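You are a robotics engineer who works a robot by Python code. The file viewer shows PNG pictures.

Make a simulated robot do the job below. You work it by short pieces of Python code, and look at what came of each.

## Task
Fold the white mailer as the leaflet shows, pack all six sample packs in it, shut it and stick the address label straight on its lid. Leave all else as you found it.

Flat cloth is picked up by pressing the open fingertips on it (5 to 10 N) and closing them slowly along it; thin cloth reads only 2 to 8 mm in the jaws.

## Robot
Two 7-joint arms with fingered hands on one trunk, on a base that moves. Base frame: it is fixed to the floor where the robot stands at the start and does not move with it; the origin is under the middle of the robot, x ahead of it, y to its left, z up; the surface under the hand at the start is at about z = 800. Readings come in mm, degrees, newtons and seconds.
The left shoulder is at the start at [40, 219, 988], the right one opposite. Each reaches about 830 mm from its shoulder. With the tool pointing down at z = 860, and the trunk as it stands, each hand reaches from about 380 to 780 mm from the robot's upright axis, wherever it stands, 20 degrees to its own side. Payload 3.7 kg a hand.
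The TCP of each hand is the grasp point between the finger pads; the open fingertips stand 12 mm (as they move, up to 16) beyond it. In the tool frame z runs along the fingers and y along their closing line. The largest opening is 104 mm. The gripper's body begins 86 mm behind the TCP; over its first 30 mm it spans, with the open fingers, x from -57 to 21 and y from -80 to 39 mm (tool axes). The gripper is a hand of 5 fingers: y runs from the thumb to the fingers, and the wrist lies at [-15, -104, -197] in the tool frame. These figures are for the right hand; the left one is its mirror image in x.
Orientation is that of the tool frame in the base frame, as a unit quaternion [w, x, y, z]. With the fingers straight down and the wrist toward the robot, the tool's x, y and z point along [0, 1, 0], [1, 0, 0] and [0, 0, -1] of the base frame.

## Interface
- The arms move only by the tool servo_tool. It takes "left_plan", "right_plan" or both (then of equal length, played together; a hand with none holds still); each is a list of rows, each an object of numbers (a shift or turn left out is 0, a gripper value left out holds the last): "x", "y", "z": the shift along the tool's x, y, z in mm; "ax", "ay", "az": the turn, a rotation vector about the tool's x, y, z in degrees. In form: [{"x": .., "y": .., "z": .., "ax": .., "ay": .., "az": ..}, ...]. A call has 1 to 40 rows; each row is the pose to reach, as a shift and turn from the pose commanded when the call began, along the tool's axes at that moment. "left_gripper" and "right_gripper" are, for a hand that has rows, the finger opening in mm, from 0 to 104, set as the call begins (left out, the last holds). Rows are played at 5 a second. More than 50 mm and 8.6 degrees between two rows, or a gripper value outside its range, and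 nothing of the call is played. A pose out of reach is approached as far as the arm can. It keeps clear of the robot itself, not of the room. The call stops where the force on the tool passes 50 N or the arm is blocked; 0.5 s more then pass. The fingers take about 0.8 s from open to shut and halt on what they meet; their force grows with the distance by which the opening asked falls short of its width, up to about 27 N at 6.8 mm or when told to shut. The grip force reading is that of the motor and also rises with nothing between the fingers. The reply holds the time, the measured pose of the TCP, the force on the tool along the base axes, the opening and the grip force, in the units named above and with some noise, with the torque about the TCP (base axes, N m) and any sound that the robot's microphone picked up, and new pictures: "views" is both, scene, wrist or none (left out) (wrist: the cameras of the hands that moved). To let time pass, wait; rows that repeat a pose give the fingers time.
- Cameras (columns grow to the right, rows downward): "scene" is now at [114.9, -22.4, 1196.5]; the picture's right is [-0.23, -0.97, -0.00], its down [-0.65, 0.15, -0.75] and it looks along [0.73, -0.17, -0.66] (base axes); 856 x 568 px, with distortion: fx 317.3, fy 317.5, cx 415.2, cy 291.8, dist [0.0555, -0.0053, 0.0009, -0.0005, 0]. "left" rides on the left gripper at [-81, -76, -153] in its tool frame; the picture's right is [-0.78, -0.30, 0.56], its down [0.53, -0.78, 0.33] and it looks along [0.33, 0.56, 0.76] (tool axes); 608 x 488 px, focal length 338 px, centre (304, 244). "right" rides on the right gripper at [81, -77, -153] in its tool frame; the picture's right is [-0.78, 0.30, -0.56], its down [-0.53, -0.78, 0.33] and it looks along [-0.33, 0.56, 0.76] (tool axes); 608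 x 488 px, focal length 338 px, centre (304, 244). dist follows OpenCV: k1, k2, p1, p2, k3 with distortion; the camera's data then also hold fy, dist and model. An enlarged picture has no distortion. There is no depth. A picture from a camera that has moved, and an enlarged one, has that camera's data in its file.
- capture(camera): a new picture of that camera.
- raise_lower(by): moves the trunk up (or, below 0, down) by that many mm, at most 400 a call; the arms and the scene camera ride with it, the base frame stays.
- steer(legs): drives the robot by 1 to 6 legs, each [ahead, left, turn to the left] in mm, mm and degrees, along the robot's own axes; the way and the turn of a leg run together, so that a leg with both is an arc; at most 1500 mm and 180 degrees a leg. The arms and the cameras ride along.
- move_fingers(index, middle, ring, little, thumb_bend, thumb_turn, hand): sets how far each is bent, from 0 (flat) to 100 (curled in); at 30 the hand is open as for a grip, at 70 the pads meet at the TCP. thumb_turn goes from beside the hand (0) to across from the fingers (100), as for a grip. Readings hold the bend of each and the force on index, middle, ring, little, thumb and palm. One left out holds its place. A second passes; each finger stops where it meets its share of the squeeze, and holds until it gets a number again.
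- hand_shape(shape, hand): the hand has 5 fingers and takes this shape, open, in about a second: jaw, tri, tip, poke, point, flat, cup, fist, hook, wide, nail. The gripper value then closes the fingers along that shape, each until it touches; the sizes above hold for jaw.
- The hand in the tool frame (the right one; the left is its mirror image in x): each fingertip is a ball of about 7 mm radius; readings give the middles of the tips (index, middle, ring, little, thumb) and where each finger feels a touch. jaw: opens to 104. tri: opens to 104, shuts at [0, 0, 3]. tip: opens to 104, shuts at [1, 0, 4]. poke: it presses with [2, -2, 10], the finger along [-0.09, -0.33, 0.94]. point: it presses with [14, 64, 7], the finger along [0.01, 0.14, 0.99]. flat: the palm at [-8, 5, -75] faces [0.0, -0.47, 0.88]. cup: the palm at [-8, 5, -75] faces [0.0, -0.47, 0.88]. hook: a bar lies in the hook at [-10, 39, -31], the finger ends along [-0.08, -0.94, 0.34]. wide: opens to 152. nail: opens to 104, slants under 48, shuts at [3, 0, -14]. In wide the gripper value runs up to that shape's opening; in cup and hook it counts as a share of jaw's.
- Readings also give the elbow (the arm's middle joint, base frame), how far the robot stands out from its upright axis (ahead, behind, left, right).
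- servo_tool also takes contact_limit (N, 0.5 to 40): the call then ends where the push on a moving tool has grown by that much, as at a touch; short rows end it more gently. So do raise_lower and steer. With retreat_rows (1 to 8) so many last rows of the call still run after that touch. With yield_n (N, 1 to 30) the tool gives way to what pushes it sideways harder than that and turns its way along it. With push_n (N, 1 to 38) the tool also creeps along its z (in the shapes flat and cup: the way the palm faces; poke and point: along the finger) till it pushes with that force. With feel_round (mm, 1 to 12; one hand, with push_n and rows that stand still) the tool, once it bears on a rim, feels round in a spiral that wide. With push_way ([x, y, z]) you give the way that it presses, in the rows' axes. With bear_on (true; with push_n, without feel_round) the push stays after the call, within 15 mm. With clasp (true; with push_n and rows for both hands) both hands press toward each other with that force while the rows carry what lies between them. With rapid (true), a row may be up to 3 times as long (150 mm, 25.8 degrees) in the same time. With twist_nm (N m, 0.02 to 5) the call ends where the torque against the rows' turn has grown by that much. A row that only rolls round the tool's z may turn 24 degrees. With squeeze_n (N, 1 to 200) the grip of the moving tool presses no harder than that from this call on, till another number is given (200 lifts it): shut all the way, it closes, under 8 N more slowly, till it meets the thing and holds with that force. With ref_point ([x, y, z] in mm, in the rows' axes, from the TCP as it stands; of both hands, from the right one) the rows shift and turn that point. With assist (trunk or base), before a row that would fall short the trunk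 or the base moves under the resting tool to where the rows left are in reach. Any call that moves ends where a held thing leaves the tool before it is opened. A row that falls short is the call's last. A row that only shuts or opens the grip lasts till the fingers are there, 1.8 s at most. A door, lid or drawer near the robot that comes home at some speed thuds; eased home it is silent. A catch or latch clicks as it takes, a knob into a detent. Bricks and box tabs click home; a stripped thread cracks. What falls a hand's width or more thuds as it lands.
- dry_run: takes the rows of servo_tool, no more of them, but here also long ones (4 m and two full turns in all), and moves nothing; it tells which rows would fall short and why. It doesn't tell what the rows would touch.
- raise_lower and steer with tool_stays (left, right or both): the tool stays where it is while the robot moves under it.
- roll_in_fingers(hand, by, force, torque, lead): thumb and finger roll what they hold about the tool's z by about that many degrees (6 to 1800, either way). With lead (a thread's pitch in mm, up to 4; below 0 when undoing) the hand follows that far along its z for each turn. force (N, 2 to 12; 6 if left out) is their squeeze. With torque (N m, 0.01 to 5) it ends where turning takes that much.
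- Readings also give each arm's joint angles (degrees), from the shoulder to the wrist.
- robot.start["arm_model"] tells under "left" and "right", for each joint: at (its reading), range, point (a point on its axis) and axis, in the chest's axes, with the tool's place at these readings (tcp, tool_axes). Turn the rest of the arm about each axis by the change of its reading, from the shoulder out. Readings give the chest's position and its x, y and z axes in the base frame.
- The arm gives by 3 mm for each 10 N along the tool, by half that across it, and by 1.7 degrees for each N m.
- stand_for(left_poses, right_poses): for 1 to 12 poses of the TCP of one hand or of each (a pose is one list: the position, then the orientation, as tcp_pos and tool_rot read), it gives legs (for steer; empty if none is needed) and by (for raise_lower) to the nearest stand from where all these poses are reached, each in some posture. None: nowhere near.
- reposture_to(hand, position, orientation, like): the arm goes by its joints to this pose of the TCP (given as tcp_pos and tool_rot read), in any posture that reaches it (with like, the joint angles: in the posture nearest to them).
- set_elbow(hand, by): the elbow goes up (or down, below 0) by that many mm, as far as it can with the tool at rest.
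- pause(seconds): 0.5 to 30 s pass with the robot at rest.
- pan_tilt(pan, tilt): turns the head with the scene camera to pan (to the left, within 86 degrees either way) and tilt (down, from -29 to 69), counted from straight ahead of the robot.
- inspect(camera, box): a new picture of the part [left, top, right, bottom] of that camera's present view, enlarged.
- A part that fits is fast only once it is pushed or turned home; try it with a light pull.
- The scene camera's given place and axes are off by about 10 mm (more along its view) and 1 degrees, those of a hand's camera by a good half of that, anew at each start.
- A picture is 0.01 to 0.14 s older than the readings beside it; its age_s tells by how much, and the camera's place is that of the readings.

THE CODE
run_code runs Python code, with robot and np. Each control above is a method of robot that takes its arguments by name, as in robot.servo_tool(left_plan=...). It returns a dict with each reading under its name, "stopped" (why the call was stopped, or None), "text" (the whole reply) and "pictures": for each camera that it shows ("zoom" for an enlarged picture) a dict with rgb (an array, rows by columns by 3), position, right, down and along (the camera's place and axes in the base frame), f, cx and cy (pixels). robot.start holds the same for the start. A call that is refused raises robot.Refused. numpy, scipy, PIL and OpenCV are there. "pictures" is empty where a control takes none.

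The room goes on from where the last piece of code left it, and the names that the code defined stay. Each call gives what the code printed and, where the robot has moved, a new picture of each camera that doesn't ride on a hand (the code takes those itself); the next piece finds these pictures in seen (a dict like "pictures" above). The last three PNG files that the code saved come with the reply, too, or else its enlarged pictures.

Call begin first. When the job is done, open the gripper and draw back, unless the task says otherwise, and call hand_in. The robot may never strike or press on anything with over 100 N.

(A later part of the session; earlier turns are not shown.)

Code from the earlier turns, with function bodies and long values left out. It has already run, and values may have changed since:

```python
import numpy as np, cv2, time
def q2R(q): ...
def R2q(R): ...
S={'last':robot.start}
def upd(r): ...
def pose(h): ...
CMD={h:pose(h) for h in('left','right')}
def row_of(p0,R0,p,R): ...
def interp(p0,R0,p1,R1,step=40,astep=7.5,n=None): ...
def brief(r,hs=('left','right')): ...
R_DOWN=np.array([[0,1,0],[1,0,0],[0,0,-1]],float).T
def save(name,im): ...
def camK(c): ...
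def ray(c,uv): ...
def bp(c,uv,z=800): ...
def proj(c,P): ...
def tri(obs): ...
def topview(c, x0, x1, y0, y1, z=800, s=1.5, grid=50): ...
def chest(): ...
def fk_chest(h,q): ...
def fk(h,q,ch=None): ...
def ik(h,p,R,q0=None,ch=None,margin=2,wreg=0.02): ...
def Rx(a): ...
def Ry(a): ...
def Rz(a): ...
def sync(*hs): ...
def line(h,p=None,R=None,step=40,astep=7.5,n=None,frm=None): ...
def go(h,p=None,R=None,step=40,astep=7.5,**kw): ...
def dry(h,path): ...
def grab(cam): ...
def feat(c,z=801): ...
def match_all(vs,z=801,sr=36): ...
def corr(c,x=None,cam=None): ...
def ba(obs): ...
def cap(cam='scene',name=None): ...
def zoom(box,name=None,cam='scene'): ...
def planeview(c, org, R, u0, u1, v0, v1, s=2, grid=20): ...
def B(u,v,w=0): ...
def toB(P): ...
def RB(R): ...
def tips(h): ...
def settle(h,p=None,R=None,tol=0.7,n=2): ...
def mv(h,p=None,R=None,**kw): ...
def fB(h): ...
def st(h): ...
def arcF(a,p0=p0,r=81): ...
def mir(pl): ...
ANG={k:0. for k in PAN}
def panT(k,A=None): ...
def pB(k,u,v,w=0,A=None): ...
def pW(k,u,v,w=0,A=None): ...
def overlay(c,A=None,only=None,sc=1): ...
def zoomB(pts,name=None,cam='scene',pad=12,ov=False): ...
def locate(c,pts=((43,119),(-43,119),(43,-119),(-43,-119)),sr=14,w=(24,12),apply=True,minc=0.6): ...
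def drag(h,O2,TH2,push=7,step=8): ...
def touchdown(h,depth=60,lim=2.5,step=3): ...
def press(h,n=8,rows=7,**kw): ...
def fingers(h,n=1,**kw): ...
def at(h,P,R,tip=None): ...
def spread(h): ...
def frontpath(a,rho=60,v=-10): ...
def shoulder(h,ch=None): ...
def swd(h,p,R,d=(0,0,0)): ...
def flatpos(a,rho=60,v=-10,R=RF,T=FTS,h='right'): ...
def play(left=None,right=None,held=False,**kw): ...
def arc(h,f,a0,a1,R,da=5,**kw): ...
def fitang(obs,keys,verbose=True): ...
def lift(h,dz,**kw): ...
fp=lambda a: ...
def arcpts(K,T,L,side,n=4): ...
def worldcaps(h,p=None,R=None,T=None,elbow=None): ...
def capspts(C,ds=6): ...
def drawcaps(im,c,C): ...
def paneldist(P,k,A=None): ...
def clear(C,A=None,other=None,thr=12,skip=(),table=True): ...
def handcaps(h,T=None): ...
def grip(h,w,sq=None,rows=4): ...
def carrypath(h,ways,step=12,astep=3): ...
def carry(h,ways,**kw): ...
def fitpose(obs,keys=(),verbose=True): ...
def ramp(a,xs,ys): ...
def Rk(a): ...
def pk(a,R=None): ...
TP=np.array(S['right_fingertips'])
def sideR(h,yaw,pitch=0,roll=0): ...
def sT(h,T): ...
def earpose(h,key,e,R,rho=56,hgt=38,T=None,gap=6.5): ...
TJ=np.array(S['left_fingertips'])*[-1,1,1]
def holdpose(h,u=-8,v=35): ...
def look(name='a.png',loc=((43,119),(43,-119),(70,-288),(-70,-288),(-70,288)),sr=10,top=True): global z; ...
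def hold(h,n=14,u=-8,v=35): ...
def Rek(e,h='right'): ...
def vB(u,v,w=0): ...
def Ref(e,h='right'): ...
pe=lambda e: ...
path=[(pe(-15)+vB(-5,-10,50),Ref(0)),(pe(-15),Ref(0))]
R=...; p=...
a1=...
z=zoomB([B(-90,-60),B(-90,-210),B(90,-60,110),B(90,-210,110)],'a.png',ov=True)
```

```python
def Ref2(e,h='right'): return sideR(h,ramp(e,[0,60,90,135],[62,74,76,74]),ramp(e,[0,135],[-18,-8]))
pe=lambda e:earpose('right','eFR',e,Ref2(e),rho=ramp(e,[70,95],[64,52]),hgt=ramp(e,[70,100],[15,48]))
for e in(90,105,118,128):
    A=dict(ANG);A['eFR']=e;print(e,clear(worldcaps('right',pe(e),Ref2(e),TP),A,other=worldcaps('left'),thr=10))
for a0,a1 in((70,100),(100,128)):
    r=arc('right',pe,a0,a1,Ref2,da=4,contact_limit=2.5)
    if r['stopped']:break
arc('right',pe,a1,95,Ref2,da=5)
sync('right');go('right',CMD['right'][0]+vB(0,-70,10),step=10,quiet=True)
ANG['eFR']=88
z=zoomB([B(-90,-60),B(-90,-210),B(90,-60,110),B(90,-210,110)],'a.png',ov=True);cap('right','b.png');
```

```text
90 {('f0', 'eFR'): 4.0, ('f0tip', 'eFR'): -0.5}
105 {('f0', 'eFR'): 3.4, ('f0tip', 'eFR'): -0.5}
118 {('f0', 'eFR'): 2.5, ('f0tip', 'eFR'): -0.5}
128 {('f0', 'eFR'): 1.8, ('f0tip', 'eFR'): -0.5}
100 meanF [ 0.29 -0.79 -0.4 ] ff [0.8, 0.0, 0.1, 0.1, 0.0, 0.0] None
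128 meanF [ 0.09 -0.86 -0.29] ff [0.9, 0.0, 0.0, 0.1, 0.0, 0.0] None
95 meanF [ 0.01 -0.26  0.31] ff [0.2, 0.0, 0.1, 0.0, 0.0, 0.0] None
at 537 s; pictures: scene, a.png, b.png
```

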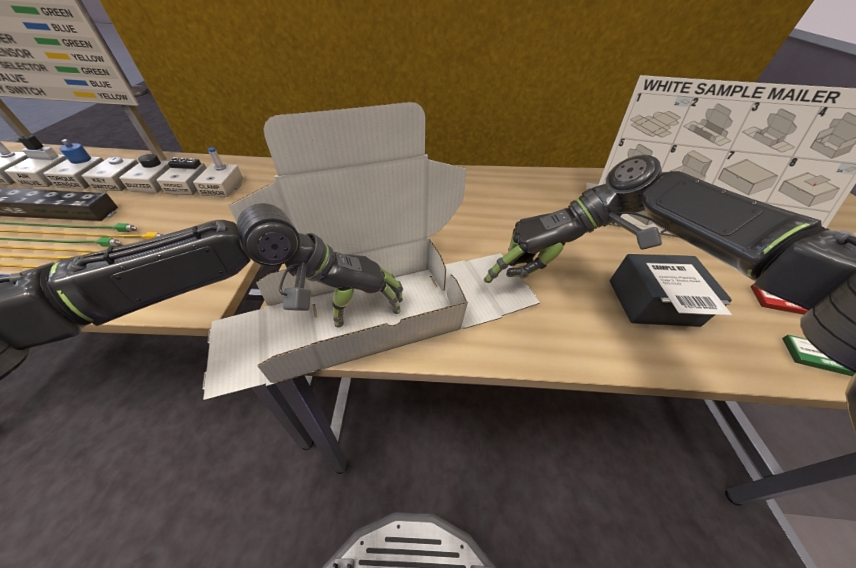

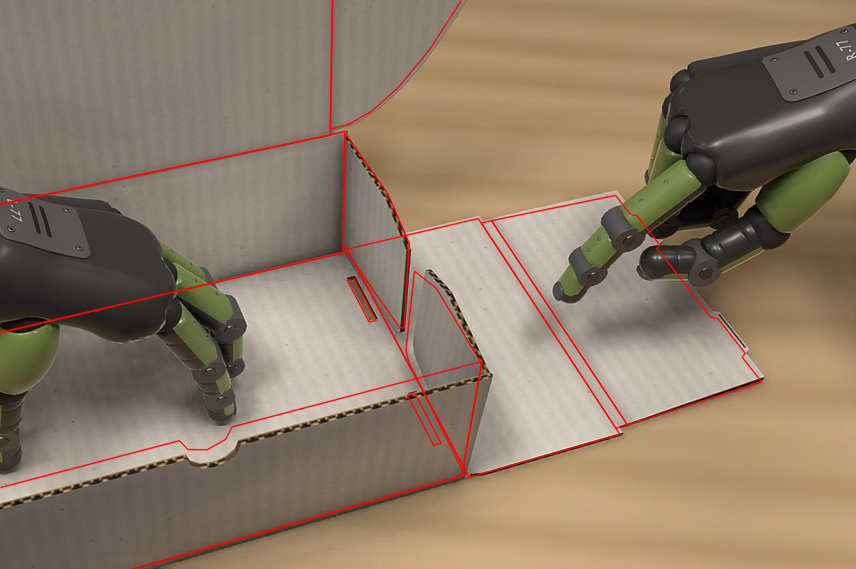

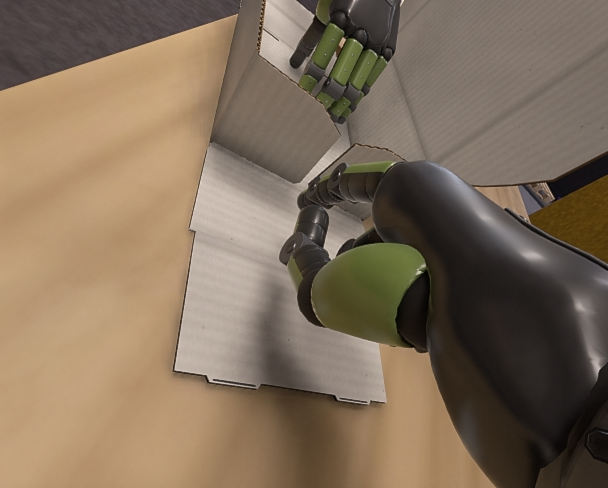

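```python
fitang([(z,'F',(-162,-11),(237,445)),(z,'F',(-162,-122.5),(491,374)),(z,'eFR',(-144.5,-199.5),(427,271))],['F','eFR'])
lift('left',110);mv('left',B(-30,230,170),sideR('left',75))
upd(robot.hand_shape(shape='point',hand='left'))
lift('right',70);upd(robot.hand_shape(shape='jaw',hand='right'))
look('a.png',loc=((43,119),(43,-119),(70,-288),(-70,288)))
p,R=holdpose('right',-8,30);print(clear(worldcaps('right',p,R,TJ),thr=15,skip=('base',)))
hold('right',16,u=-8,v=30)
def Rek(e,h='right'): return sideR(h,ramp(e,[0,60,135],[84,80,70]),-18)
pe=lambda e:earpose('left','eKL',e,Rek(e,'left'),rho=ramp(e,[60,100],[64,56]),hgt=ramp(e,[70,110],[16,30]))
path=[(pe(-20)+vB(-40,70,90),Rek(0,'left')),(pe(-20)+vB(0,50,15),Rek(0,'left')),(pe(-20),Rek(0,'left'))]
TPL=sT('left',TP)
for p,R in path: print(int(swd('left',p,R)),clear(worldcaps('left',p,R,TPL),thr=10))
for e in(0,45,90,130):
    A=dict(ANG);A['eKL']=e;print(e,clear(worldcaps('left',pe(e),Rek(e,'left'),TPL),A,other=worldcaps('right'),thr=8))
r=dry('left',path+[(pe(e),Rek(e,'left')) for e in range(0,136,15)])
```

```text
{'F': np.float64(84.9), 'eFR': np.float64(86.1)} res [ 0.8 -1.8 -0.8  2.2 -0.6 -3.2]
left at B [-30.09 228.81 168.6 ] q [82.1, 84.3, -63.2, 122.9, 108.7, -70.2, -14.2] elbow [73.3, 881.3, 1085.9] F [0.6, 0.4, -0.2] None
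(43, 119) 0.96 1.0 0.0
(43, -119) 0.84 1.5 -1.0
(70, -288) 0.83 4.0 -2.0
(-70, 288) 0.99 0.5 0.5
shift [ 1.75 -0.72] turn 0.25013090415549494 res 1.5894757318383768
{'O': array([464.69, 421.69, 802.5 ]), 'TH': np.float64(21.337568357461667)}
{('f0tip', 'table'): 3.4, ('f1tip', 'table'): 3.8, ('f2tip', 'table'): 7.4, ('thtip', 'table'): 2.0}
right at B [ -7.98 -29.51 126.3 ] q [96.5, 14.8, -93.0, 69.0, 129.8, -71.3, -62.7] elbow [332.5, 66.9, 1112.7] F [-0.1, -0.4, -1.0] None
right at B [ -7.28 -31.29  27.2 ] q [86.9, 14.6, -95.6, 68.6, 124.8, -64.6, -67.7] elbow [335.1, 69.9, 1061.0] F [0.1, 0.9, 0.2] None
  !! ["stopped in row 8 (right hand): the force on the tool changed by as much as was asked; the commanded pose now lies on the row's line, as far along as the tool got"]
right B [ -7.7 -30.6  11. ] F [-0.4  0.4 -0.3] ff [0.0, 0.0, 0.1, 0.1, 0.6, 0.0] touch [None, None, None, None, [0.2, -53.7, 10.4]]
right B [ -7.1 -28.4  11.8] F [-2.3 -3.  16.9] ff [0.0, 9.8, 0.1, 0.1, 6.9, 0.1] touch [None, [-7.4, 52.8, 12.1], None, None, [3.0, -59.9, 8.7]]
torque [0.07, 0.02, 0.01]
471 {}
514 {}
505 {('f0tip', 'table'): 8.7}
0 {('f0', 'eKL'): -3.7, ('f0tip', 'eKL'): -1.4}
45 {('f0', 'eKL'): 2.8, ('f0tip', 'eKL'): -0.5}
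90 {('f0', 'eKL'): 6.3, ('f0tip', 'eKL'): -0.5}
130 {('f0', 'eKL'): 6.0, ('f0tip', 'eKL'): -0.5}
every row is in reach
left fingertips at the last pose, as now bent (base frame): [[467.0, 518.0, 834.0], [429.0, 597.0, 867.0], [438.0, 610.0, 870.0], [446.0, 619.0, 875.0], [439.0, 544.0, 850.0]]
at 556 s; pictures: scene, a.png
```

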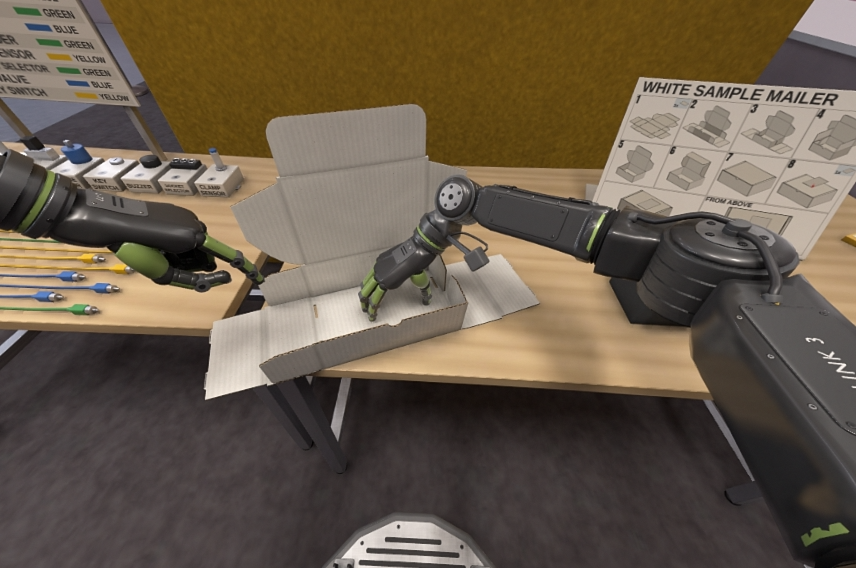

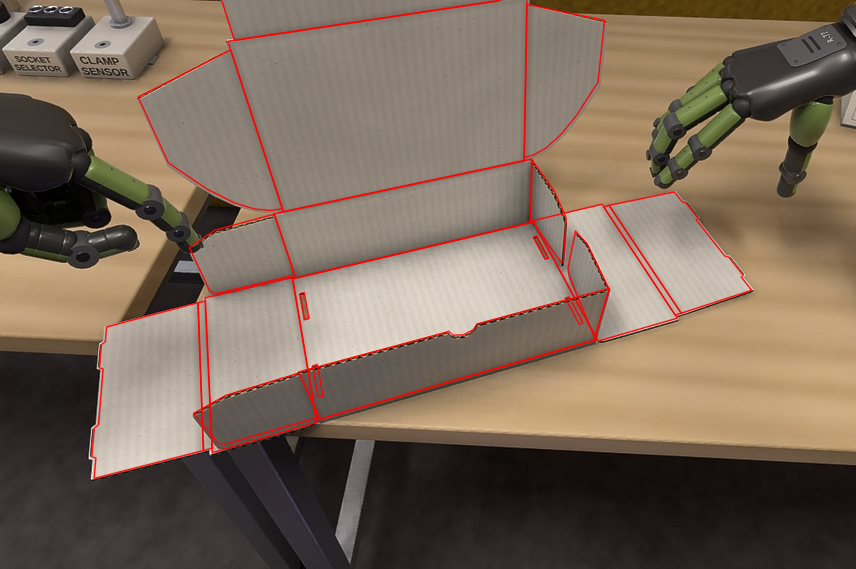

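```python
for p,R in path: mv('left',p,R)
RkL=lambda e:Rek(e,'left')
for a0,a1 in((-20,30),(30,80),(80,129)):
    r=arc('left',pe,a0,a1,RkL,da=4,contact_limit=2.5)
    if r['stopped']:break
if not r['stopped']:
    arc('left',pe,129,75,RkL,da=6);sync('left');go('left',CMD['left'][0]+vB(0,60,40),quiet=True)
    ANG['eKL']=88
z=zoomB([B(-90,60),B(-90,210),B(90,60,110),B(90,210,110)],'a.png',ov=True)
```

```text
left at B [ 78.62 310.91  82.9 ] q [65.6, 84.4, -70.1, 87.5, 140.1, -62.7, -75.2] elbow [71.4, 884.0, 1067.3] F [0.5, -0.1, 0.0] None
left at B [118.08 290.45   8.8 ] q [61.0, 72.8, -72.9, 73.8, 141.7, -60.4, -84.4] elbow [124.8, 866.1, 1033.6] F [0.3, 0.2, 1.5] None
left at B [119.47 240.41  -7.  ] q [60.0, 68.5, -72.9, 76.6, 138.5, -54.0, -80.7] elbow [143.4, 856.7, 1019.3] F [-0.3, -0.4, -0.8] None
30 meanF [ 0.92 -0.14 -0.11] ff [1.1, 0.1, 0.1, 0.1, 0.0, 0.0] None
80 meanF [0.42 0.77 0.1 ] ff [0.9, 0.0, 0.1, 0.0, 0.0, 0.0] None
129 meanF [-0.36  1.02 -0.36] ff [1.1, 0.0, 0.0, 0.0, 0.1, 0.1] None
75 meanF [ 0.    0.31 -0.14] ff [0.0, 0.0, 0.1, 0.1, 0.0, 0.1] None
at 580 s; pictures: scene, a.png
```

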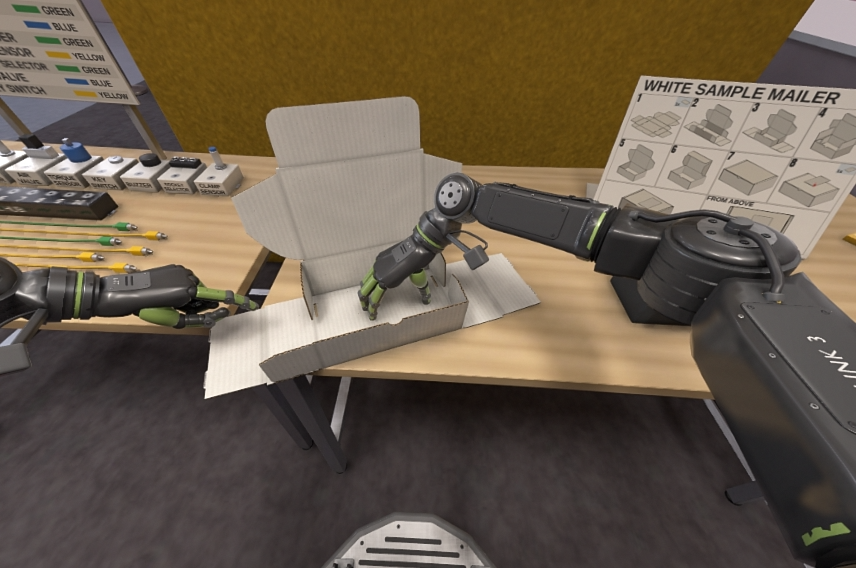

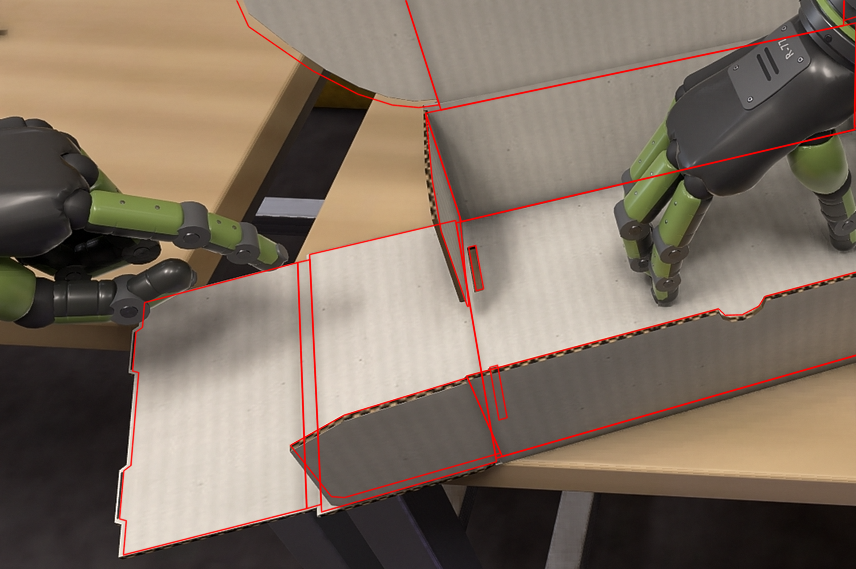

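```python
ANG['eKL']=86;ANG['K']=83
RfL=lambda e:sideR('left',ramp(e,[0,60,90,135],[80,80,76,70]),ramp(e,[0,135],[-18,-10]))
pe=lambda e:earpose('left','eFL',e,RfL(e),rho=ramp(e,[70,100],[64,56]),hgt=ramp(e,[70,100],[16,30]))
path=[(CMD['left'][0]+vB(0,30,50),RkL(75)),(pe(-18)+vB(0,60,80),RfL(0)),(pe(-18),RfL(0))]
for p,R in path: print(int(swd('left',p,R)),clear(worldcaps('left',p,R,TPL),thr=10))
for e in(0,45,90,110,130):
    A=dict(ANG);A['eFL']=e;print(e,clear(worldcaps('left',pe(e),RfL(e),TPL),A,other=worldcaps('right'),thr=8))
r=dry('left',path+[(pe(e),RfL(e)) for e in range(0,136,15)])
if 'every row' in r['text']:
    for p,R in path: mv('left',p,R)
    for a0,a1 in((-18,30),(30,80),(80,130)):
        r=arc('left',pe,a0,a1,RfL,da=4,contact_limit=2.5)
        if r['stopped']:break
    if not r['stopped']:
        arc('left',pe,130,92,RfL,da=6);sync('left');go('left',CMD['left'][0]+vB(0,80,30),step=12,quiet=True)
        ANG['eFL']=88
z=zoomB([B(-90,60),B(-90,210),B(90,60,110),B(90,210,110)],'a.png',ov=True)
```

```text
400 {}
292 {}
289 {}
0 {('f0', 'eFL'): -4.7, ('f0tip', 'eFL'): -2.4}
45 {('f0', 'eFL'): 1.6, ('f0tip', 'eFL'): -0.5}
90 {('f0', 'eFL'): 4.5, ('f0tip', 'eFL'): -0.5}
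110 {('f0', 'eFL'): 4.2, ('f0tip', 'eFL'): -0.5}
130 {('f0', 'eFL'): 3.2, ('f0tip', 'eFL'): -0.5}
every row is in reach
left fingertips at the last pose, as now bent (base frame): [[397.0, 491.0, 833.0], [363.0, 566.0, 878.0], [372.0, 578.0, 882.0], [381.0, 587.0, 887.0], [370.0, 515.0, 854.0]]
left at B [ 26.79 300.24  95.  ] q [65.9, 95.7, -72.3, 106.0, 140.0, -50.7, -67.4] elbow [14.6, 886.0, 1092.4] F [0.2, -0.8, -0.4] None
left at B [-108.    300.39   73.3 ] q [65.0, 116.1, -83.7, 130.6, 146.0, -41.1, -79.0] elbow [-85.6, 859.2, 1130.4] F [0.4, 0.5, -0.9] None
left at B [-106.34  242.52   -7.  ] q [58.3, 100.9, -92.5, 131.4, 137.3, -20.3, -79.1] elbow [-10.0, 879.3, 1099.2] F [0.3, -0.1, 0.2] None
30 meanF [-1.01  0.07 -0.22] ff [1.1, 0.1, 0.1, 0.1, 0.0, 0.1] None
80 meanF [ 0.06  0.81 -0.02] ff [0.7, 0.1, 0.1, 0.1, 0.0, 0.1] None
130 meanF [ 0.21  0.58 -0.22] ff [0.9, 0.0, 0.0, 0.0, 0.0, 0.1] None
92 meanF [ 0.11 -0.45  0.11] ff [0.2, 0.0, 0.1, 0.0, 0.0, 0.1] None
at 602 s; pictures: scene, a.png
```

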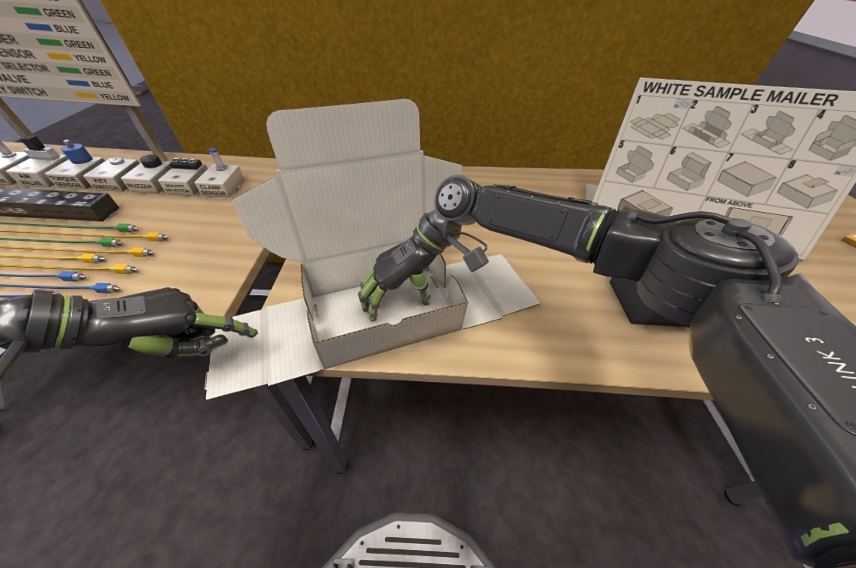

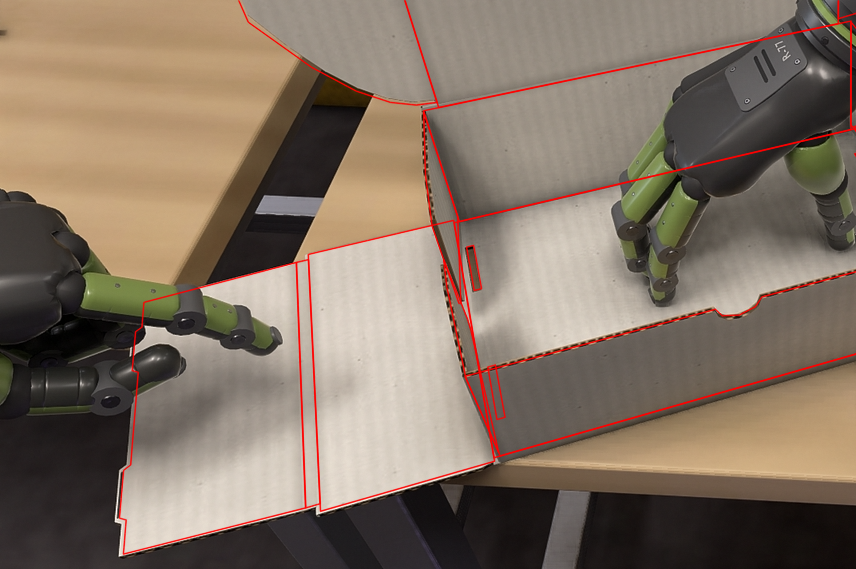

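```python
ANG['eFL']=88
sync('left');go('left',CMD['left'][0]+vB(-10,50,10),quiet=True)
upd(robot.hand_shape(shape='flat',hand='left'));upd(robot.pause(seconds=0.6))
TFL=np.array(S['left_fingertips']);TF=TFL*[-1,1,1];print(TFL)
def sidepose(h,u,v,w,R):
    return at(h,B(u,v if h=='left' else -v,w),R,sT(h,TF)[1]),R
def sidearc(h,a,u,R,rho=64):
    ar=np.radians(a);sg=1 if h=='left' else -1;T=sT(h,TF)
    n=vB(0,-sg*np.sin(ar),np.cos(ar));lead=(((T[:4]-T[1])@R.T)@n).max()
    return B(u,sg*(125.5+rho*np.cos(ar)+9.3*np.sin(ar)),rho*np.sin(ar)-9.3*np.cos(ar))-n*lead-R@T[1]
Ra=sideR('left',80,-25);Rb=sideR('left',88,-18)
way=[sidepose('left',-60,330,50,Ra),sidepose('left',-62,325,-22,Ra),sidepose('left',-58,274,-22,Ra),sidepose('left',-58,274,30,Ra),sidepose('left',-35,240,40,Ra),(sidearc('left',35,-10,Rb),Rb)]
for (p,R),a in zip(way,(0,0,0,18,25,35)):
    A=dict(ANG);A['oL']=a;print(int(swd('left',p,R)),clear(worldcaps('left',p,R,TFL),A,thr=12))
dry('left',way+[(sidearc('left',a,0,Rb),Rb) for a in(50,70,90)]);
```

```text
[[-12.   96.  -24.3]
 [ 10.7 105.9 -19.3]
 [ 32.3  98.6 -24.1]
 [ 55.1  72.8 -33.2]
 [-39.7  57.  -46.9]]
417 {}
444 {}
415 {('f1', 'iL'): 8.4, ('f1tip', 'iL'): 10.4, ('f2', 'iL'): 11.5, ('f2tip', 'iL'): 10.5}
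390 {('f0tip', 'iL'): 11.1, ('f1', 'iL'): 11.5, ('f1tip', 'iL'): 8.1, ('f2tip', 'iL'): 10.6}
382 {('f0', 'iL'): 9.5, ('f0tip', 'iL'): 5.5, ('f1', 'iL'): 7.8, ('f1tip', 'iL'): 2.8, ('f2', 'iL'): 11.6, ('f2tip', 'iL'): 6.9}
396 {('f0tip', 'oL'): 4.4, ('f1', 'oL'): 7.2, ('f1tip', 'oL'): -0.0, ('f2tip', 'oL'): 3.4, ('f0', 'sL'): 10.7, ('f0tip', 'sL'): 6.8, ('f1', 'sL'): 6.3, ('f1tip', 'sL'): 5.7, ('f2', 'sL'): 10.5, ('f2tip', 'sL'): 6.1, ('f0', 'iL'): 9.7, ('f0tip', 'iL'): 8.7, ('f1', 'iL'): 6.4, ('f1tip', 'iL'): 8.3, ('f2', 'iL'): 9.4, ('f2tip', 'iL'): 8.1}
every row is in reach
left fingertips at the last pose, as now bent (base frame): [[392.0, 547.0, 868.0], [417.0, 546.0, 867.0], [434.0, 563.0, 869.0], [442.0, 595.0, 870.0], [348.0, 576.0, 878.0]]
at 605 s; pictures: scene
```

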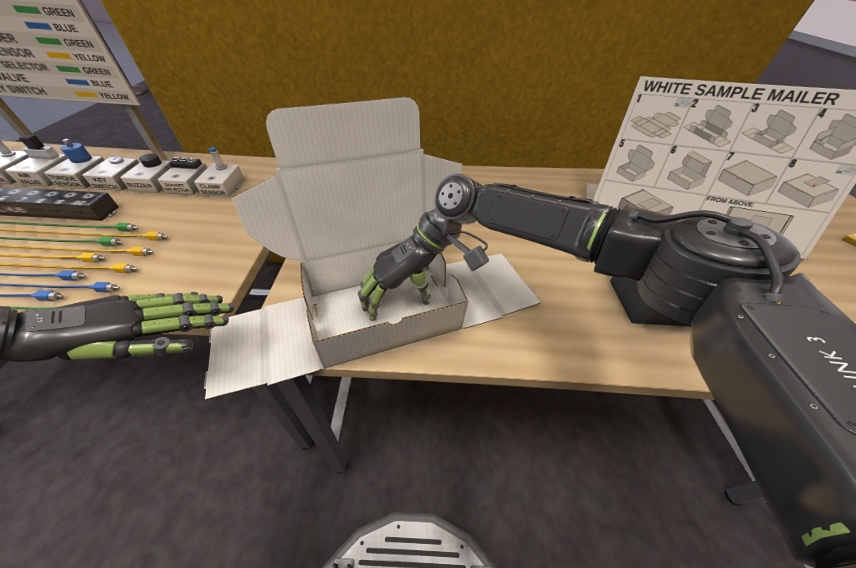

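```python
for p,R in way[:3]: mv('left',p,R)
P=line('left',*way[3],step=8)+line('left',*way[4],step=8,frm=way[3])+line('left',*way[5],step=8,frm=way[4])
r=play(left=P+[P[-1]]*2,contact_limit=4);st('right')
ANG['oL']=35
z=zoomB([B(-90,60),B(-90,300),B(90,60,150),B(90,300,150)],'a.png',ov=True)
if not r['stopped']:
    f=lambda a:sidearc('left',a,ramp(a,[35,50],[-10,0]),Rb)
    for a0,a1 in((35,65),(65,80),(80,90)):
        r=arc('left',f,a0,a1,Rb,da=4,contact_limit=3)
        if r['stopped']:break
    ANG['oL']=a1
    z=zoomB([B(-90,60),B(-90,250),B(90,60,170),B(90,250,170)],'b.png',ov=True);cap('right','c.png')
```

```text
left at B [-83.68 414.57 -11.4 ] q [79.7, 113.1, -112.6, 102.0, 161.3, -59.1, -112.8] elbow [-85.9, 868.5, 1086.4] F [0.0, -0.1, 0.2] None
left at B [-87.44 409.06 -83.2 ] q [94.7, 107.2, -136.7, 95.2, 164.7, -55.4, -123.5] elbow [-55.8, 878.2, 1051.4] F [-0.5, -0.6, -0.7] None
left at B [-85.39 357.16 -84.4 ] q [97.7, 105.1, -140.1, 103.0, 163.8, -45.6, -120.8] elbow [-41.2, 878.2, 1048.4] F [-0.4, -0.2, -0.2] None
t=618.3 stopped=None
 left p=[340.2, 671.6, 780.0] q=[0.151, 0.968, 0.198, 0.032] F=[-0.7, 1.4, -1.2] w=0.1 ff=[0.0, 1.6, 0.1, 0.0, 0.0, 0.1]
right B [ -7.6 -27.8  11.5] F [-0.3  0.3 16.2] ff [0.0, 5.9, 0.0, 0.0, 10.1, 0.0] touch [None, [-8.0, 50.9, 10.7], None, None, [2.2, -59.9, 9.5]]
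65 meanF [ 0.23  1.44 -0.88] ff [0.0, 1.6, 0.0, 0.0, 0.1, 0.1] None
80 meanF [-0.56  1.66 -0.89] ff [0.1, 1.6, 0.1, 0.1, 0.0, 0.1] None
  !! ["stopped in row 5 (left hand): the force on the tool changed by as much as was asked; the commanded pose now lies on the row's line, as far along as the tool got"]
90 meanF [-0.32  3.6  -0.41] ff [0.0, 2.0, 0.0, 0.1, 0.0, 0.1] stopped in row 5 (left hand): the force on the tool changed by as much as was asked; the commanded pose now lies on the row's line, as far along as the tool got
at 624 s; pictures: scene, a.png, b.png, c.png
```

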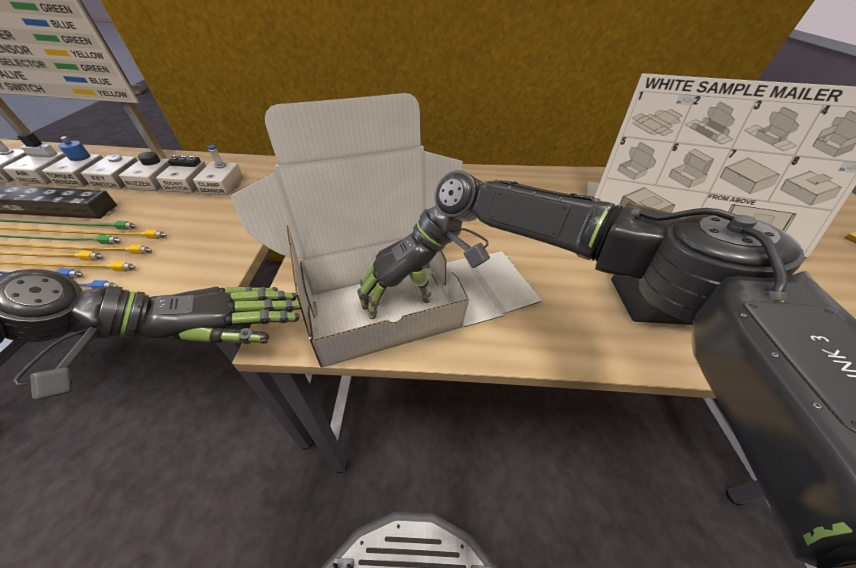

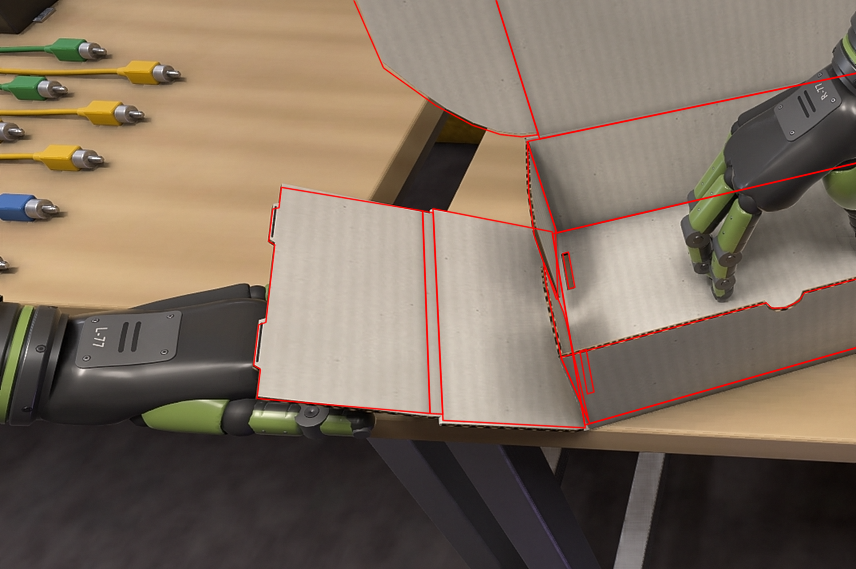

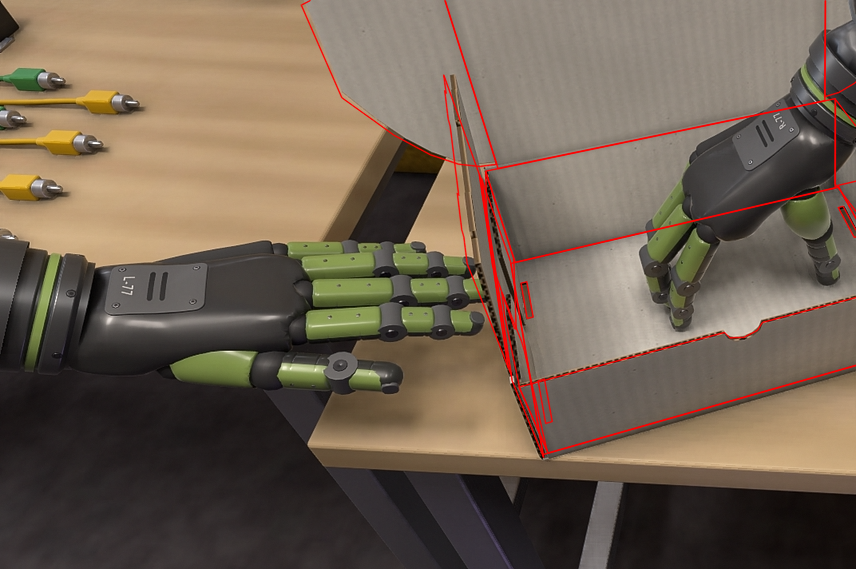

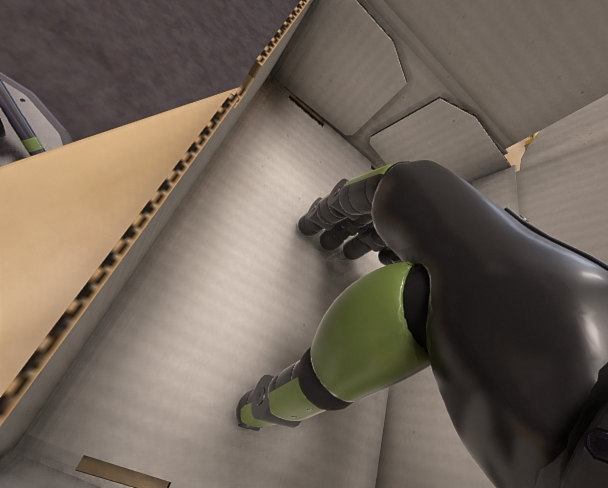

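```python
arc('left',f,88,45,Rb,da=5)
sync('left');go('left',CMD['left'][0]+vB(-30,90,0),step=20,quiet=True)
mv('left',[300,780,960],Rz(-45)@R_DOWN)
upd(robot.hand_shape(shape='jaw',hand='left'))
lift('right',115)
RP=RB(Rz(8)@R_DOWN)
mv('right',B(-84,-35,135),RP,right_gripper=50)
ANG['oL']=57
z=zoomB([B(-120,300),B(-120,-300),B(100,200,200),B(100,-200,200),B(80,-300),B(0,220,150)],'a.png',ov=True)
mv('right',B(-85,-35,55),RP)
ways=[(465,405,0),(442,385,-24)]
P=carrypath('right',ways);r=dry('right',P[::2]+[P[-1]])
if 'every row' in r['text']:
    sync('right');grip('right',0,sq=20);carry('right',ways);grip('right',45);lift('right',100)
    mv('right',[300,120,980],Rz(30)@R_DOWN)
    z=zoomB([B(-120,300),B(-120,-300),B(100,200,250),B(100,-200,250),B(80,-300),B(0,220,150)],'b.png',ov=True)
```

```text
45 meanF [0.01 0.06 0.21] ff [0.0, 0.0, 0.0, 0.1, 0.0, 0.0] None
left at B [-22.66 393.53 157.2 ] q [87.3, 106.0, -71.0, 112.3, 119.3, -75.2, -37.5] elbow [-48.9, 876.9, 1079.8] F [0.7, -0.1, 0.6] None
right at B [-82.84 -35.37 134.4 ] q [128.7, 21.5, -118.3, 119.8, 77.4, -47.9, 76.4] elbow [262.6, 30.1, 1255.8] F [0.4, -0.2, 0.0] None
right at B [-85.27 -36.36  52.8 ] q [117.4, 19.4, -122.9, 121.3, 57.7, -48.0, 89.5] elbow [296.1, 40.2, 1203.0] F [0.6, 0.1, -1.0] None
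every row is in reach
right fingertips at the last pose, as now bent (base frame): [[384.0, 384.0, 851.0], [379.0, 368.0, 851.0], [376.0, 352.0, 854.0], [373.0, 336.0, 867.0], [321.0, 396.0, 852.0]]
right width 0.0 ff [12.5, 4.2, 3.1, 0.1, 19.9, 0.1] F [-0.6, 1.0, -0.1]
t=646.9 stopped=None
 right p=[350.1, 386.5, 856.3] q=[0.004, 0.797, 0.604, 0.0] F=[0.5, 0.0, -0.2] w=0.0 ff=[11.8, 3.8, 4.1, 0.0, 19.8, 0.1]
right width 45.2 ff [0.1, 0.0, 0.0, 0.0, 0.0, 0.1] F [0.3, -0.3, -0.2]
  !! ['right hand out of reach, approached as far as the arm can: row 5 (row 5: joint 4 at its end (1 is at the shoulder); short by 19.0 mm and 3.0 degrees)']
right at B [ -41.52 -203.26  170.6 ] q [125.3, 54.3, -100.3, 143.8, 81.1, -75.4, 79.0] elbow [184.8, -115.4, 1186.7] F [0.2, -0.1, -0.2] None
at 651 s; pictures: scene, a.png, b.png
```

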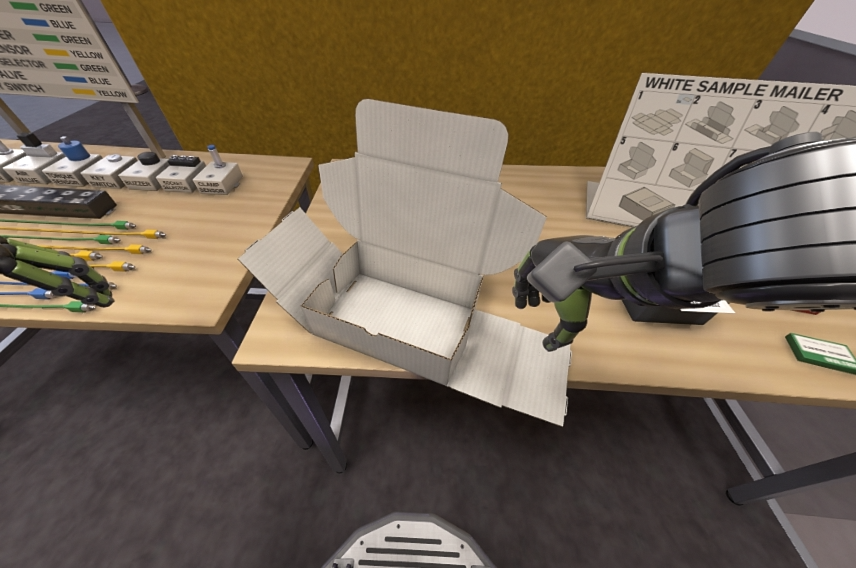

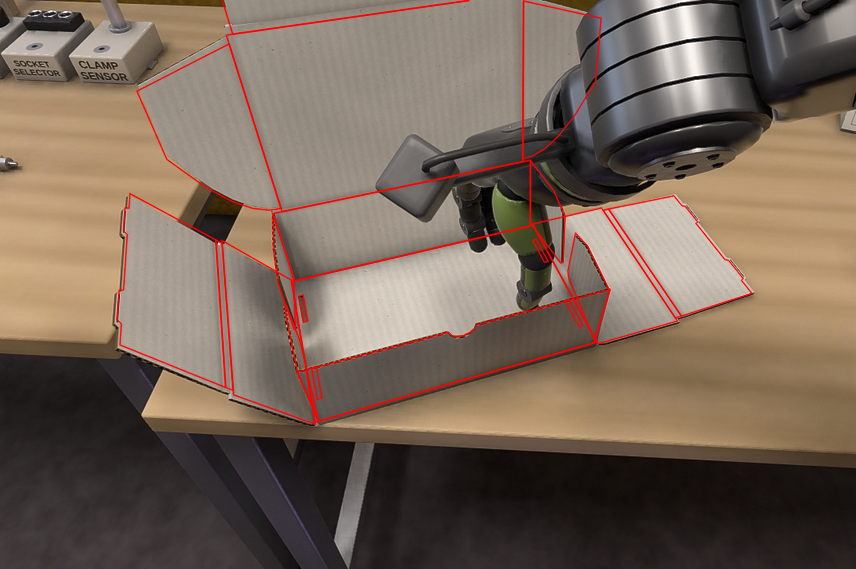

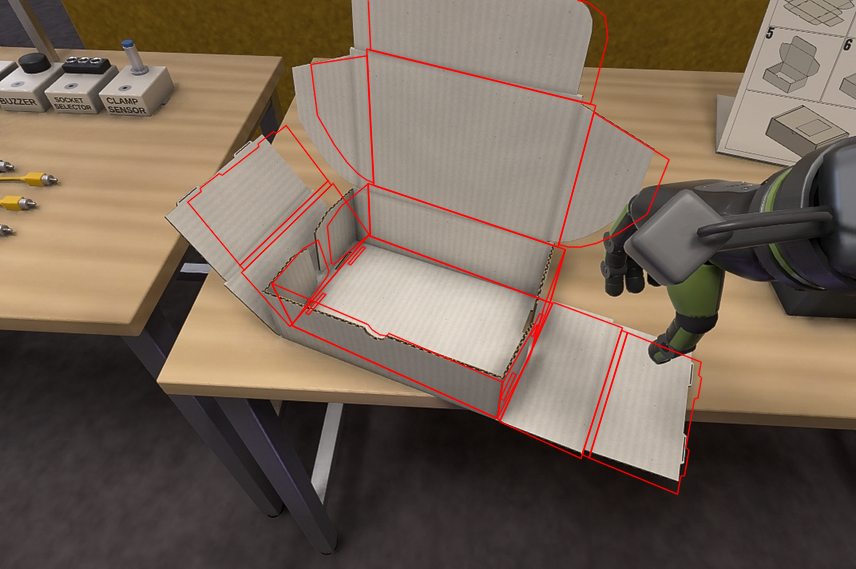

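```python
fitpose([(z,'iR',(-75.5,-292),(680,480)),(z,'oR',(-82.5,-206.5),(583,451)),(z,'base',(43,119),(342,260)),(z,'F',(-162,11),(365,328)),(z,'F',(-162,-11),(386,336)),(z,'F',(-162,122.5),(263,292)),(z,'F',(-162,-122.5),(502,377)),
(z,'K',(160.5,122.5),(354,185)),(z,'K',(160.5,-122.5),(552,246)),(z,'lid',(319.5,114.5),(351,47)),(z,'lid',(319.5,-114.5),(583,102)),(z,'iL',(-75.5,292),(166,216)),(z,'iL',(75.5,292),(263,135))],keys=('F','K','lid','oL'))
save('a.png',overlay(z))
sync('right');mv('right',[330,-10,960],Rz(45)@R_DOWN)
upd(robot.hand_shape(shape='flat',hand='right'))
def holdpose(h,u=-8,v=38,yaw=90):
    R=sideR(h,yaw)@Rx(-1.2);return B(u,v if h=='left' else -v,11),R
for yaw in(90,75,60):
    p,R=holdpose('left',-8,34,yaw);q,e1,e2=ik('left',p,R);el=fk('left',q)[2][3]
    print(yaw,int(swd('left',p,R)),clear(worldcaps('left',p,R,sT('left',TJ),el),thr=25,skip=('base',),table=False))
Ra=sideR('right',75,-25);Rb=sideR('right',88,-18)
way=[sidepose('right',-45,335,50,Ra),sidepose('right',-45,325,-22,Ra),sidepose('right',-45,274,-22,Ra),sidepose('right',-45,274,30,Ra),sidepose('right',-30,240,40,Ra),(sidearc('right',35,-10,Rb),Rb)]
for (p,R),a in zip(way,(0,0,0,18,25,35)):
    A=dict(ANG);A['oR']=a;print(int(swd('right',p,R)),clear(worldcaps('right',p,R,TF),A,thr=12,skip=('oR','sR','iR') if a else ()))
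dry('right',way+[(sidearc('right',a,0,Rb),Rb) for a in(50,70,90)]);
```

```text
{'O': array([438.32, 392.78, 802.5 ]), 'TH': np.float64(-20.321388573754263)} {'F': np.float64(86.3), 'K': np.float64(82.9), 'lid': np.float64(0.0), 'oL': np.float64(53.6)} res [-2.2  0.2 -1.1  0.1  2.5  0.4 -0.4 -0.   0.1 -0.3 -0.1 -0.8  1.4  1.2 -0.8  2.1  2.6 -1.3 -0.4  3.2 -0.7 -3.1  0.5  0.2 -0.7 -0.5]
right at B [  38.77 -415.15  156.7 ] q [117.5, 97.1, -98.0, 119.1, 110.3, -73.7, -21.7] elbow [7.3, -187.5, 1062.1] F [-0.3, -0.2, -0.7] None
90 481 {}
75 454 {}
60 426 {('f3', 'K'): 24.7, ('f3tip', 'K'): 23.8}
316 {}
350 {}
325 {('f0', 'iR'): 8.9, ('f0tip', 'iR'): 10.2, ('f1', 'iR'): 7.7, ('f1tip', 'iR'): 9.7, ('f2tip', 'iR'): 10.6}
292 {}
282 {}
323 {}
right hand would fall short: row 3 (row 3: joint 3, 5 at its end (1 is at the shoulder); short by 18.0 mm and 0.0 degrees; another posture of the arm reaches the last pose; with assist the robot looks for a place from which the rows are in reach)
right fingertips at the last pose, as now bent (base frame): [[363.0, 262.0, 863.0], [389.0, 264.0, 863.0], [404.0, 246.0, 862.0], [415.0, 214.0, 866.0], [314.0, 232.0, 875.0]]
at 656 s; pictures: scene, a.png
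```

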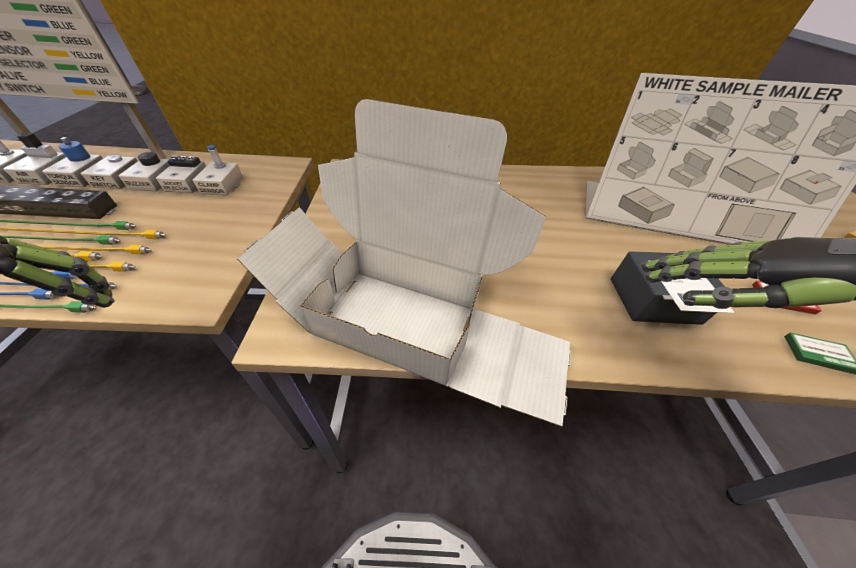

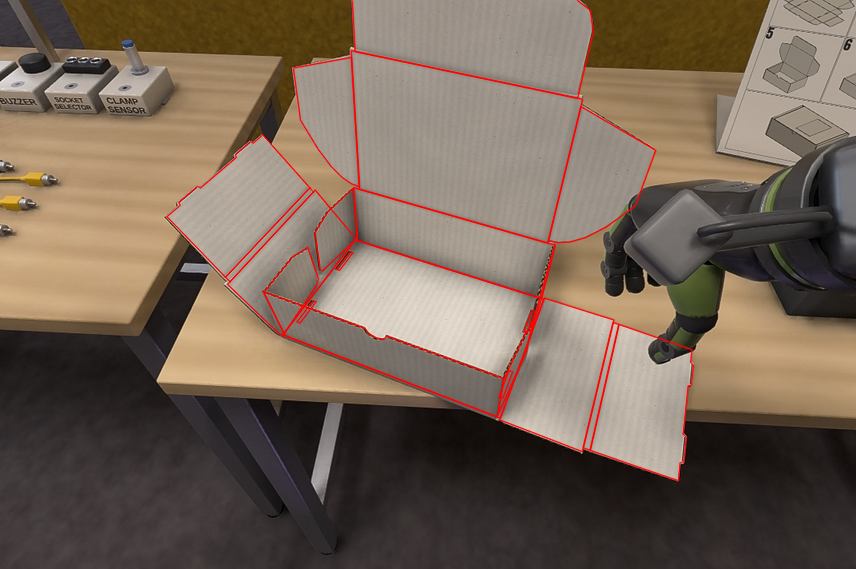

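```python
TJ56=np.array([[6,35,4],[-11,35.5,4],[-27,36,0],[-42,35,-14],[0,-36.5,3]],float)
def rollpose(h,vf,wf,pitch,u=8,T=TJ56):
    R=sideR(h,90,pitch);return at(h,B(u,vf if h=='left' else -vf,wf),R,sT(h,T)[1]),R
def rollway():
    out=[]
    # outer wall raising by the inner panel
    for a in(48,65,80,90):
        ar=np.radians(a);r=133;out.append((125.5+r*np.cos(ar)+10*np.sin(ar),r*np.sin(ar)-10*np.cos(ar),-50,a,0))
    for b,pit in((20,-50),(40,-50),(55,-50),(70,-46),(85,-38),(100,-26),(115,-12),(130,0)):
        d=ramp(b,[0,70,100,130],[47,47,49,58]);br=np.radians(b);h1=np.radians(b/2)
        v=125.5-6.5*np.sin(h1)-d*np.sin(br)+9.5*np.cos(br);w=81+6.5*np.cos(h1)+d*np.cos(br)+9.5*np.sin(br)
        out.append((v,w,pit,90,b))
    return out
q=np.array(S['right_joint angles']);qa=q.copy();qb=q.copy();qb[4]-=180;qb[5]*=-1;qb[6]+=180
CL=worldcaps('left',*holdpose('left',-8,36),sT('left',TJ))
for p,R in way[:3]:
    qb,e1,e2=ik('right',p,R,qb);print(qb.round(),round(e1,1))
for v,w,pit,a,b in rollway():
    p,R=rollpose('right',v,w,pit);A=dict(ANG);A.update(oR=a,sR=b/2,iR=b/2)
    qa,e1,e2=ik('right',p,R,qa);qb,f1,f2=ik('right',p,R,qb)
    print(a,b,'thumb',toB(p+R@TJ56[4]).round(),qa.round(),round(e1,1),qb.round(),round(f1,1),clear(worldcaps('right',p,R,TJ56),A,other=CL,thr=4,skip=('eFR','eKR')))
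```

```text
[ 127.  140. -133.  125.  -65.   65.  108.] 0.0
[ 133.  145. -145.  118.  -72.   65.  100.] 4.1
[ 132.  145. -145.  126.  -76.   62.  108.] 38.0
48 0 thumb [  -3. -269.   38.] [ 126.   98. -145.  127.  162.  -32.  -96.] 36.1 [  98.   83. -131.  115.   20.   42.   46.] 0.0 {('f0', 'iR'): -7.7, ('f0tip', 'iR'): -5.7, ('f1', 'iR'): -6.5, ('f1tip', 'iR'): -7.0, ('f2', 'iR'): -9.0, ('f2tip', 'iR'): -7.0, ('f3', 'iR'): -1.5, ('f3tip', 'iR'): 0.5}
65 0 thumb [  -3. -238.   62.] [ 129.   93. -145.  131.  162.  -25.  -91.] 38.3 [ 100.   80. -129.  119.   23.   35.   47.] 0.0 {('f0', 'iR'): -1.5, ('f0tip', 'iR'): 0.5, ('f1', 'iR'): -7.6, ('f1tip', 'iR'): -5.6, ('f2', 'iR'): -3.6, ('f2tip', 'iR'): -1.6}
80 0 thumb [  -3. -205.   75.] [ 27.  73. -44. 121. 162. -28. -95.] 0.0 [  98.   75. -125.  121.   28.   30.   44.] 0.0 {('f0', 'iR'): 4.0, ('f0tip', 'iR'): 1.1, ('f1', 'iR'): -1.7, ('f1tip', 'iR'): 0.3, ('f2', 'iR'): 3.0, ('f2tip', 'iR'): 2.9}
90 0 thumb [  -3. -183.   78.] [ 34.  70. -49. 121. 157. -25. -89.] 0.0 [  96.   72. -121.  121.   33.   27.   40.] 0.0 {('f0tip', 'iR'): 1.0, ('f1', 'iR'): 2.3, ('f1tip', 'iR'): 0.7, ('f2tip', 'iR'): 3.4}
90 20 thumb [  -3. -164.   80.] [ 38.  67. -53. 121. 153. -22. -85.] 0.0 [  93.   69. -118.  121.   37.   24.   37.] 0.0 {('f0tip', 'iR'): 0.4, ('f1tip', 'iR'): 0.2, ('f2tip', 'iR'): 3.8}
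90 40 thumb [  -3. -147.   75.] [ 41.  64. -57. 120. 150. -20. -84.] 0.0 [  90.   66. -115.  120.   41.   22.   33.] 0.0 {('f0tip', 'iR'): 0.2, ('f1tip', 'iR'): 0.2}
90 55 thumb [  -3. -136.   67.] [ 42.  62. -59. 119. 149. -19. -84.] 0.0 [  87.   64. -112.  119.   43.   21.   30.] 0.0 {('thtip', 'oR'): 1.2, ('f0tip', 'iR'): 0.1, ('f1tip', 'iR'): 0.2}
90 70 thumb [  -3. -132.   60.] [ 51.  62. -68. 119. 143. -16. -76.] 0.0 [  89.   62. -114.  119.   42.   17.   32.] 0.0 {('thtip', 'oR'): -3.7, ('f0tip', 'iR'): -0.0, ('f1tip', 'iR'): 0.2}
90 85 thumb [  -3. -131.   56.] [ 72.  62. -89. 120. 132. -12. -59.] 0.0 [  99.   58. -122.  120.   41.   11.   38.] 0.0 {('thtip', 'oR'): -3.8, ('f0tip', 'iR'): -0.1, ('f1tip', 'iR'): 0.2, ('f2tip', 'iR'): 3.8}
90 100 thumb [  -3. -136.   55.] [ 105.   54. -122.  120.  127.   -8.  -42.] 0.0 [ 116.   48. -137.  120.   43.    6.   47.] 0.0 {('thtip', 'oR'): 0.5, ('f0tip', 'iR'): -0.1, ('f1tip', 'iR'): 0.2, ('f2tip', 'iR'): 3.7}
90 115 thumb [  -3. -138.   57.] [ 123.   39. -138.  118.  129.   -8.  -30.] 0.0 [ 127.   34. -145.  118.    3.    5.   99.] 0.0 {('thtip', 'oR'): 2.9, ('f0tip', 'iR'): -0.1, ('f1tip', 'iR'): 0.2, ('f2tip', 'iR'): 3.7}
90 130 thumb [  -3. -141.   55.] [ 128.   27. -142.  115.  131.  -14.  -23.] 0.0 [ 130.   25. -145.  114.  -38.   12.  148.] 0.0 {('f0tip', 'iR'): -0.1, ('f1tip', 'iR'): 0.2, ('f2tip', 'iR'): 3.6}
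at 656 s; pictures: none, as the robot has not moved
```

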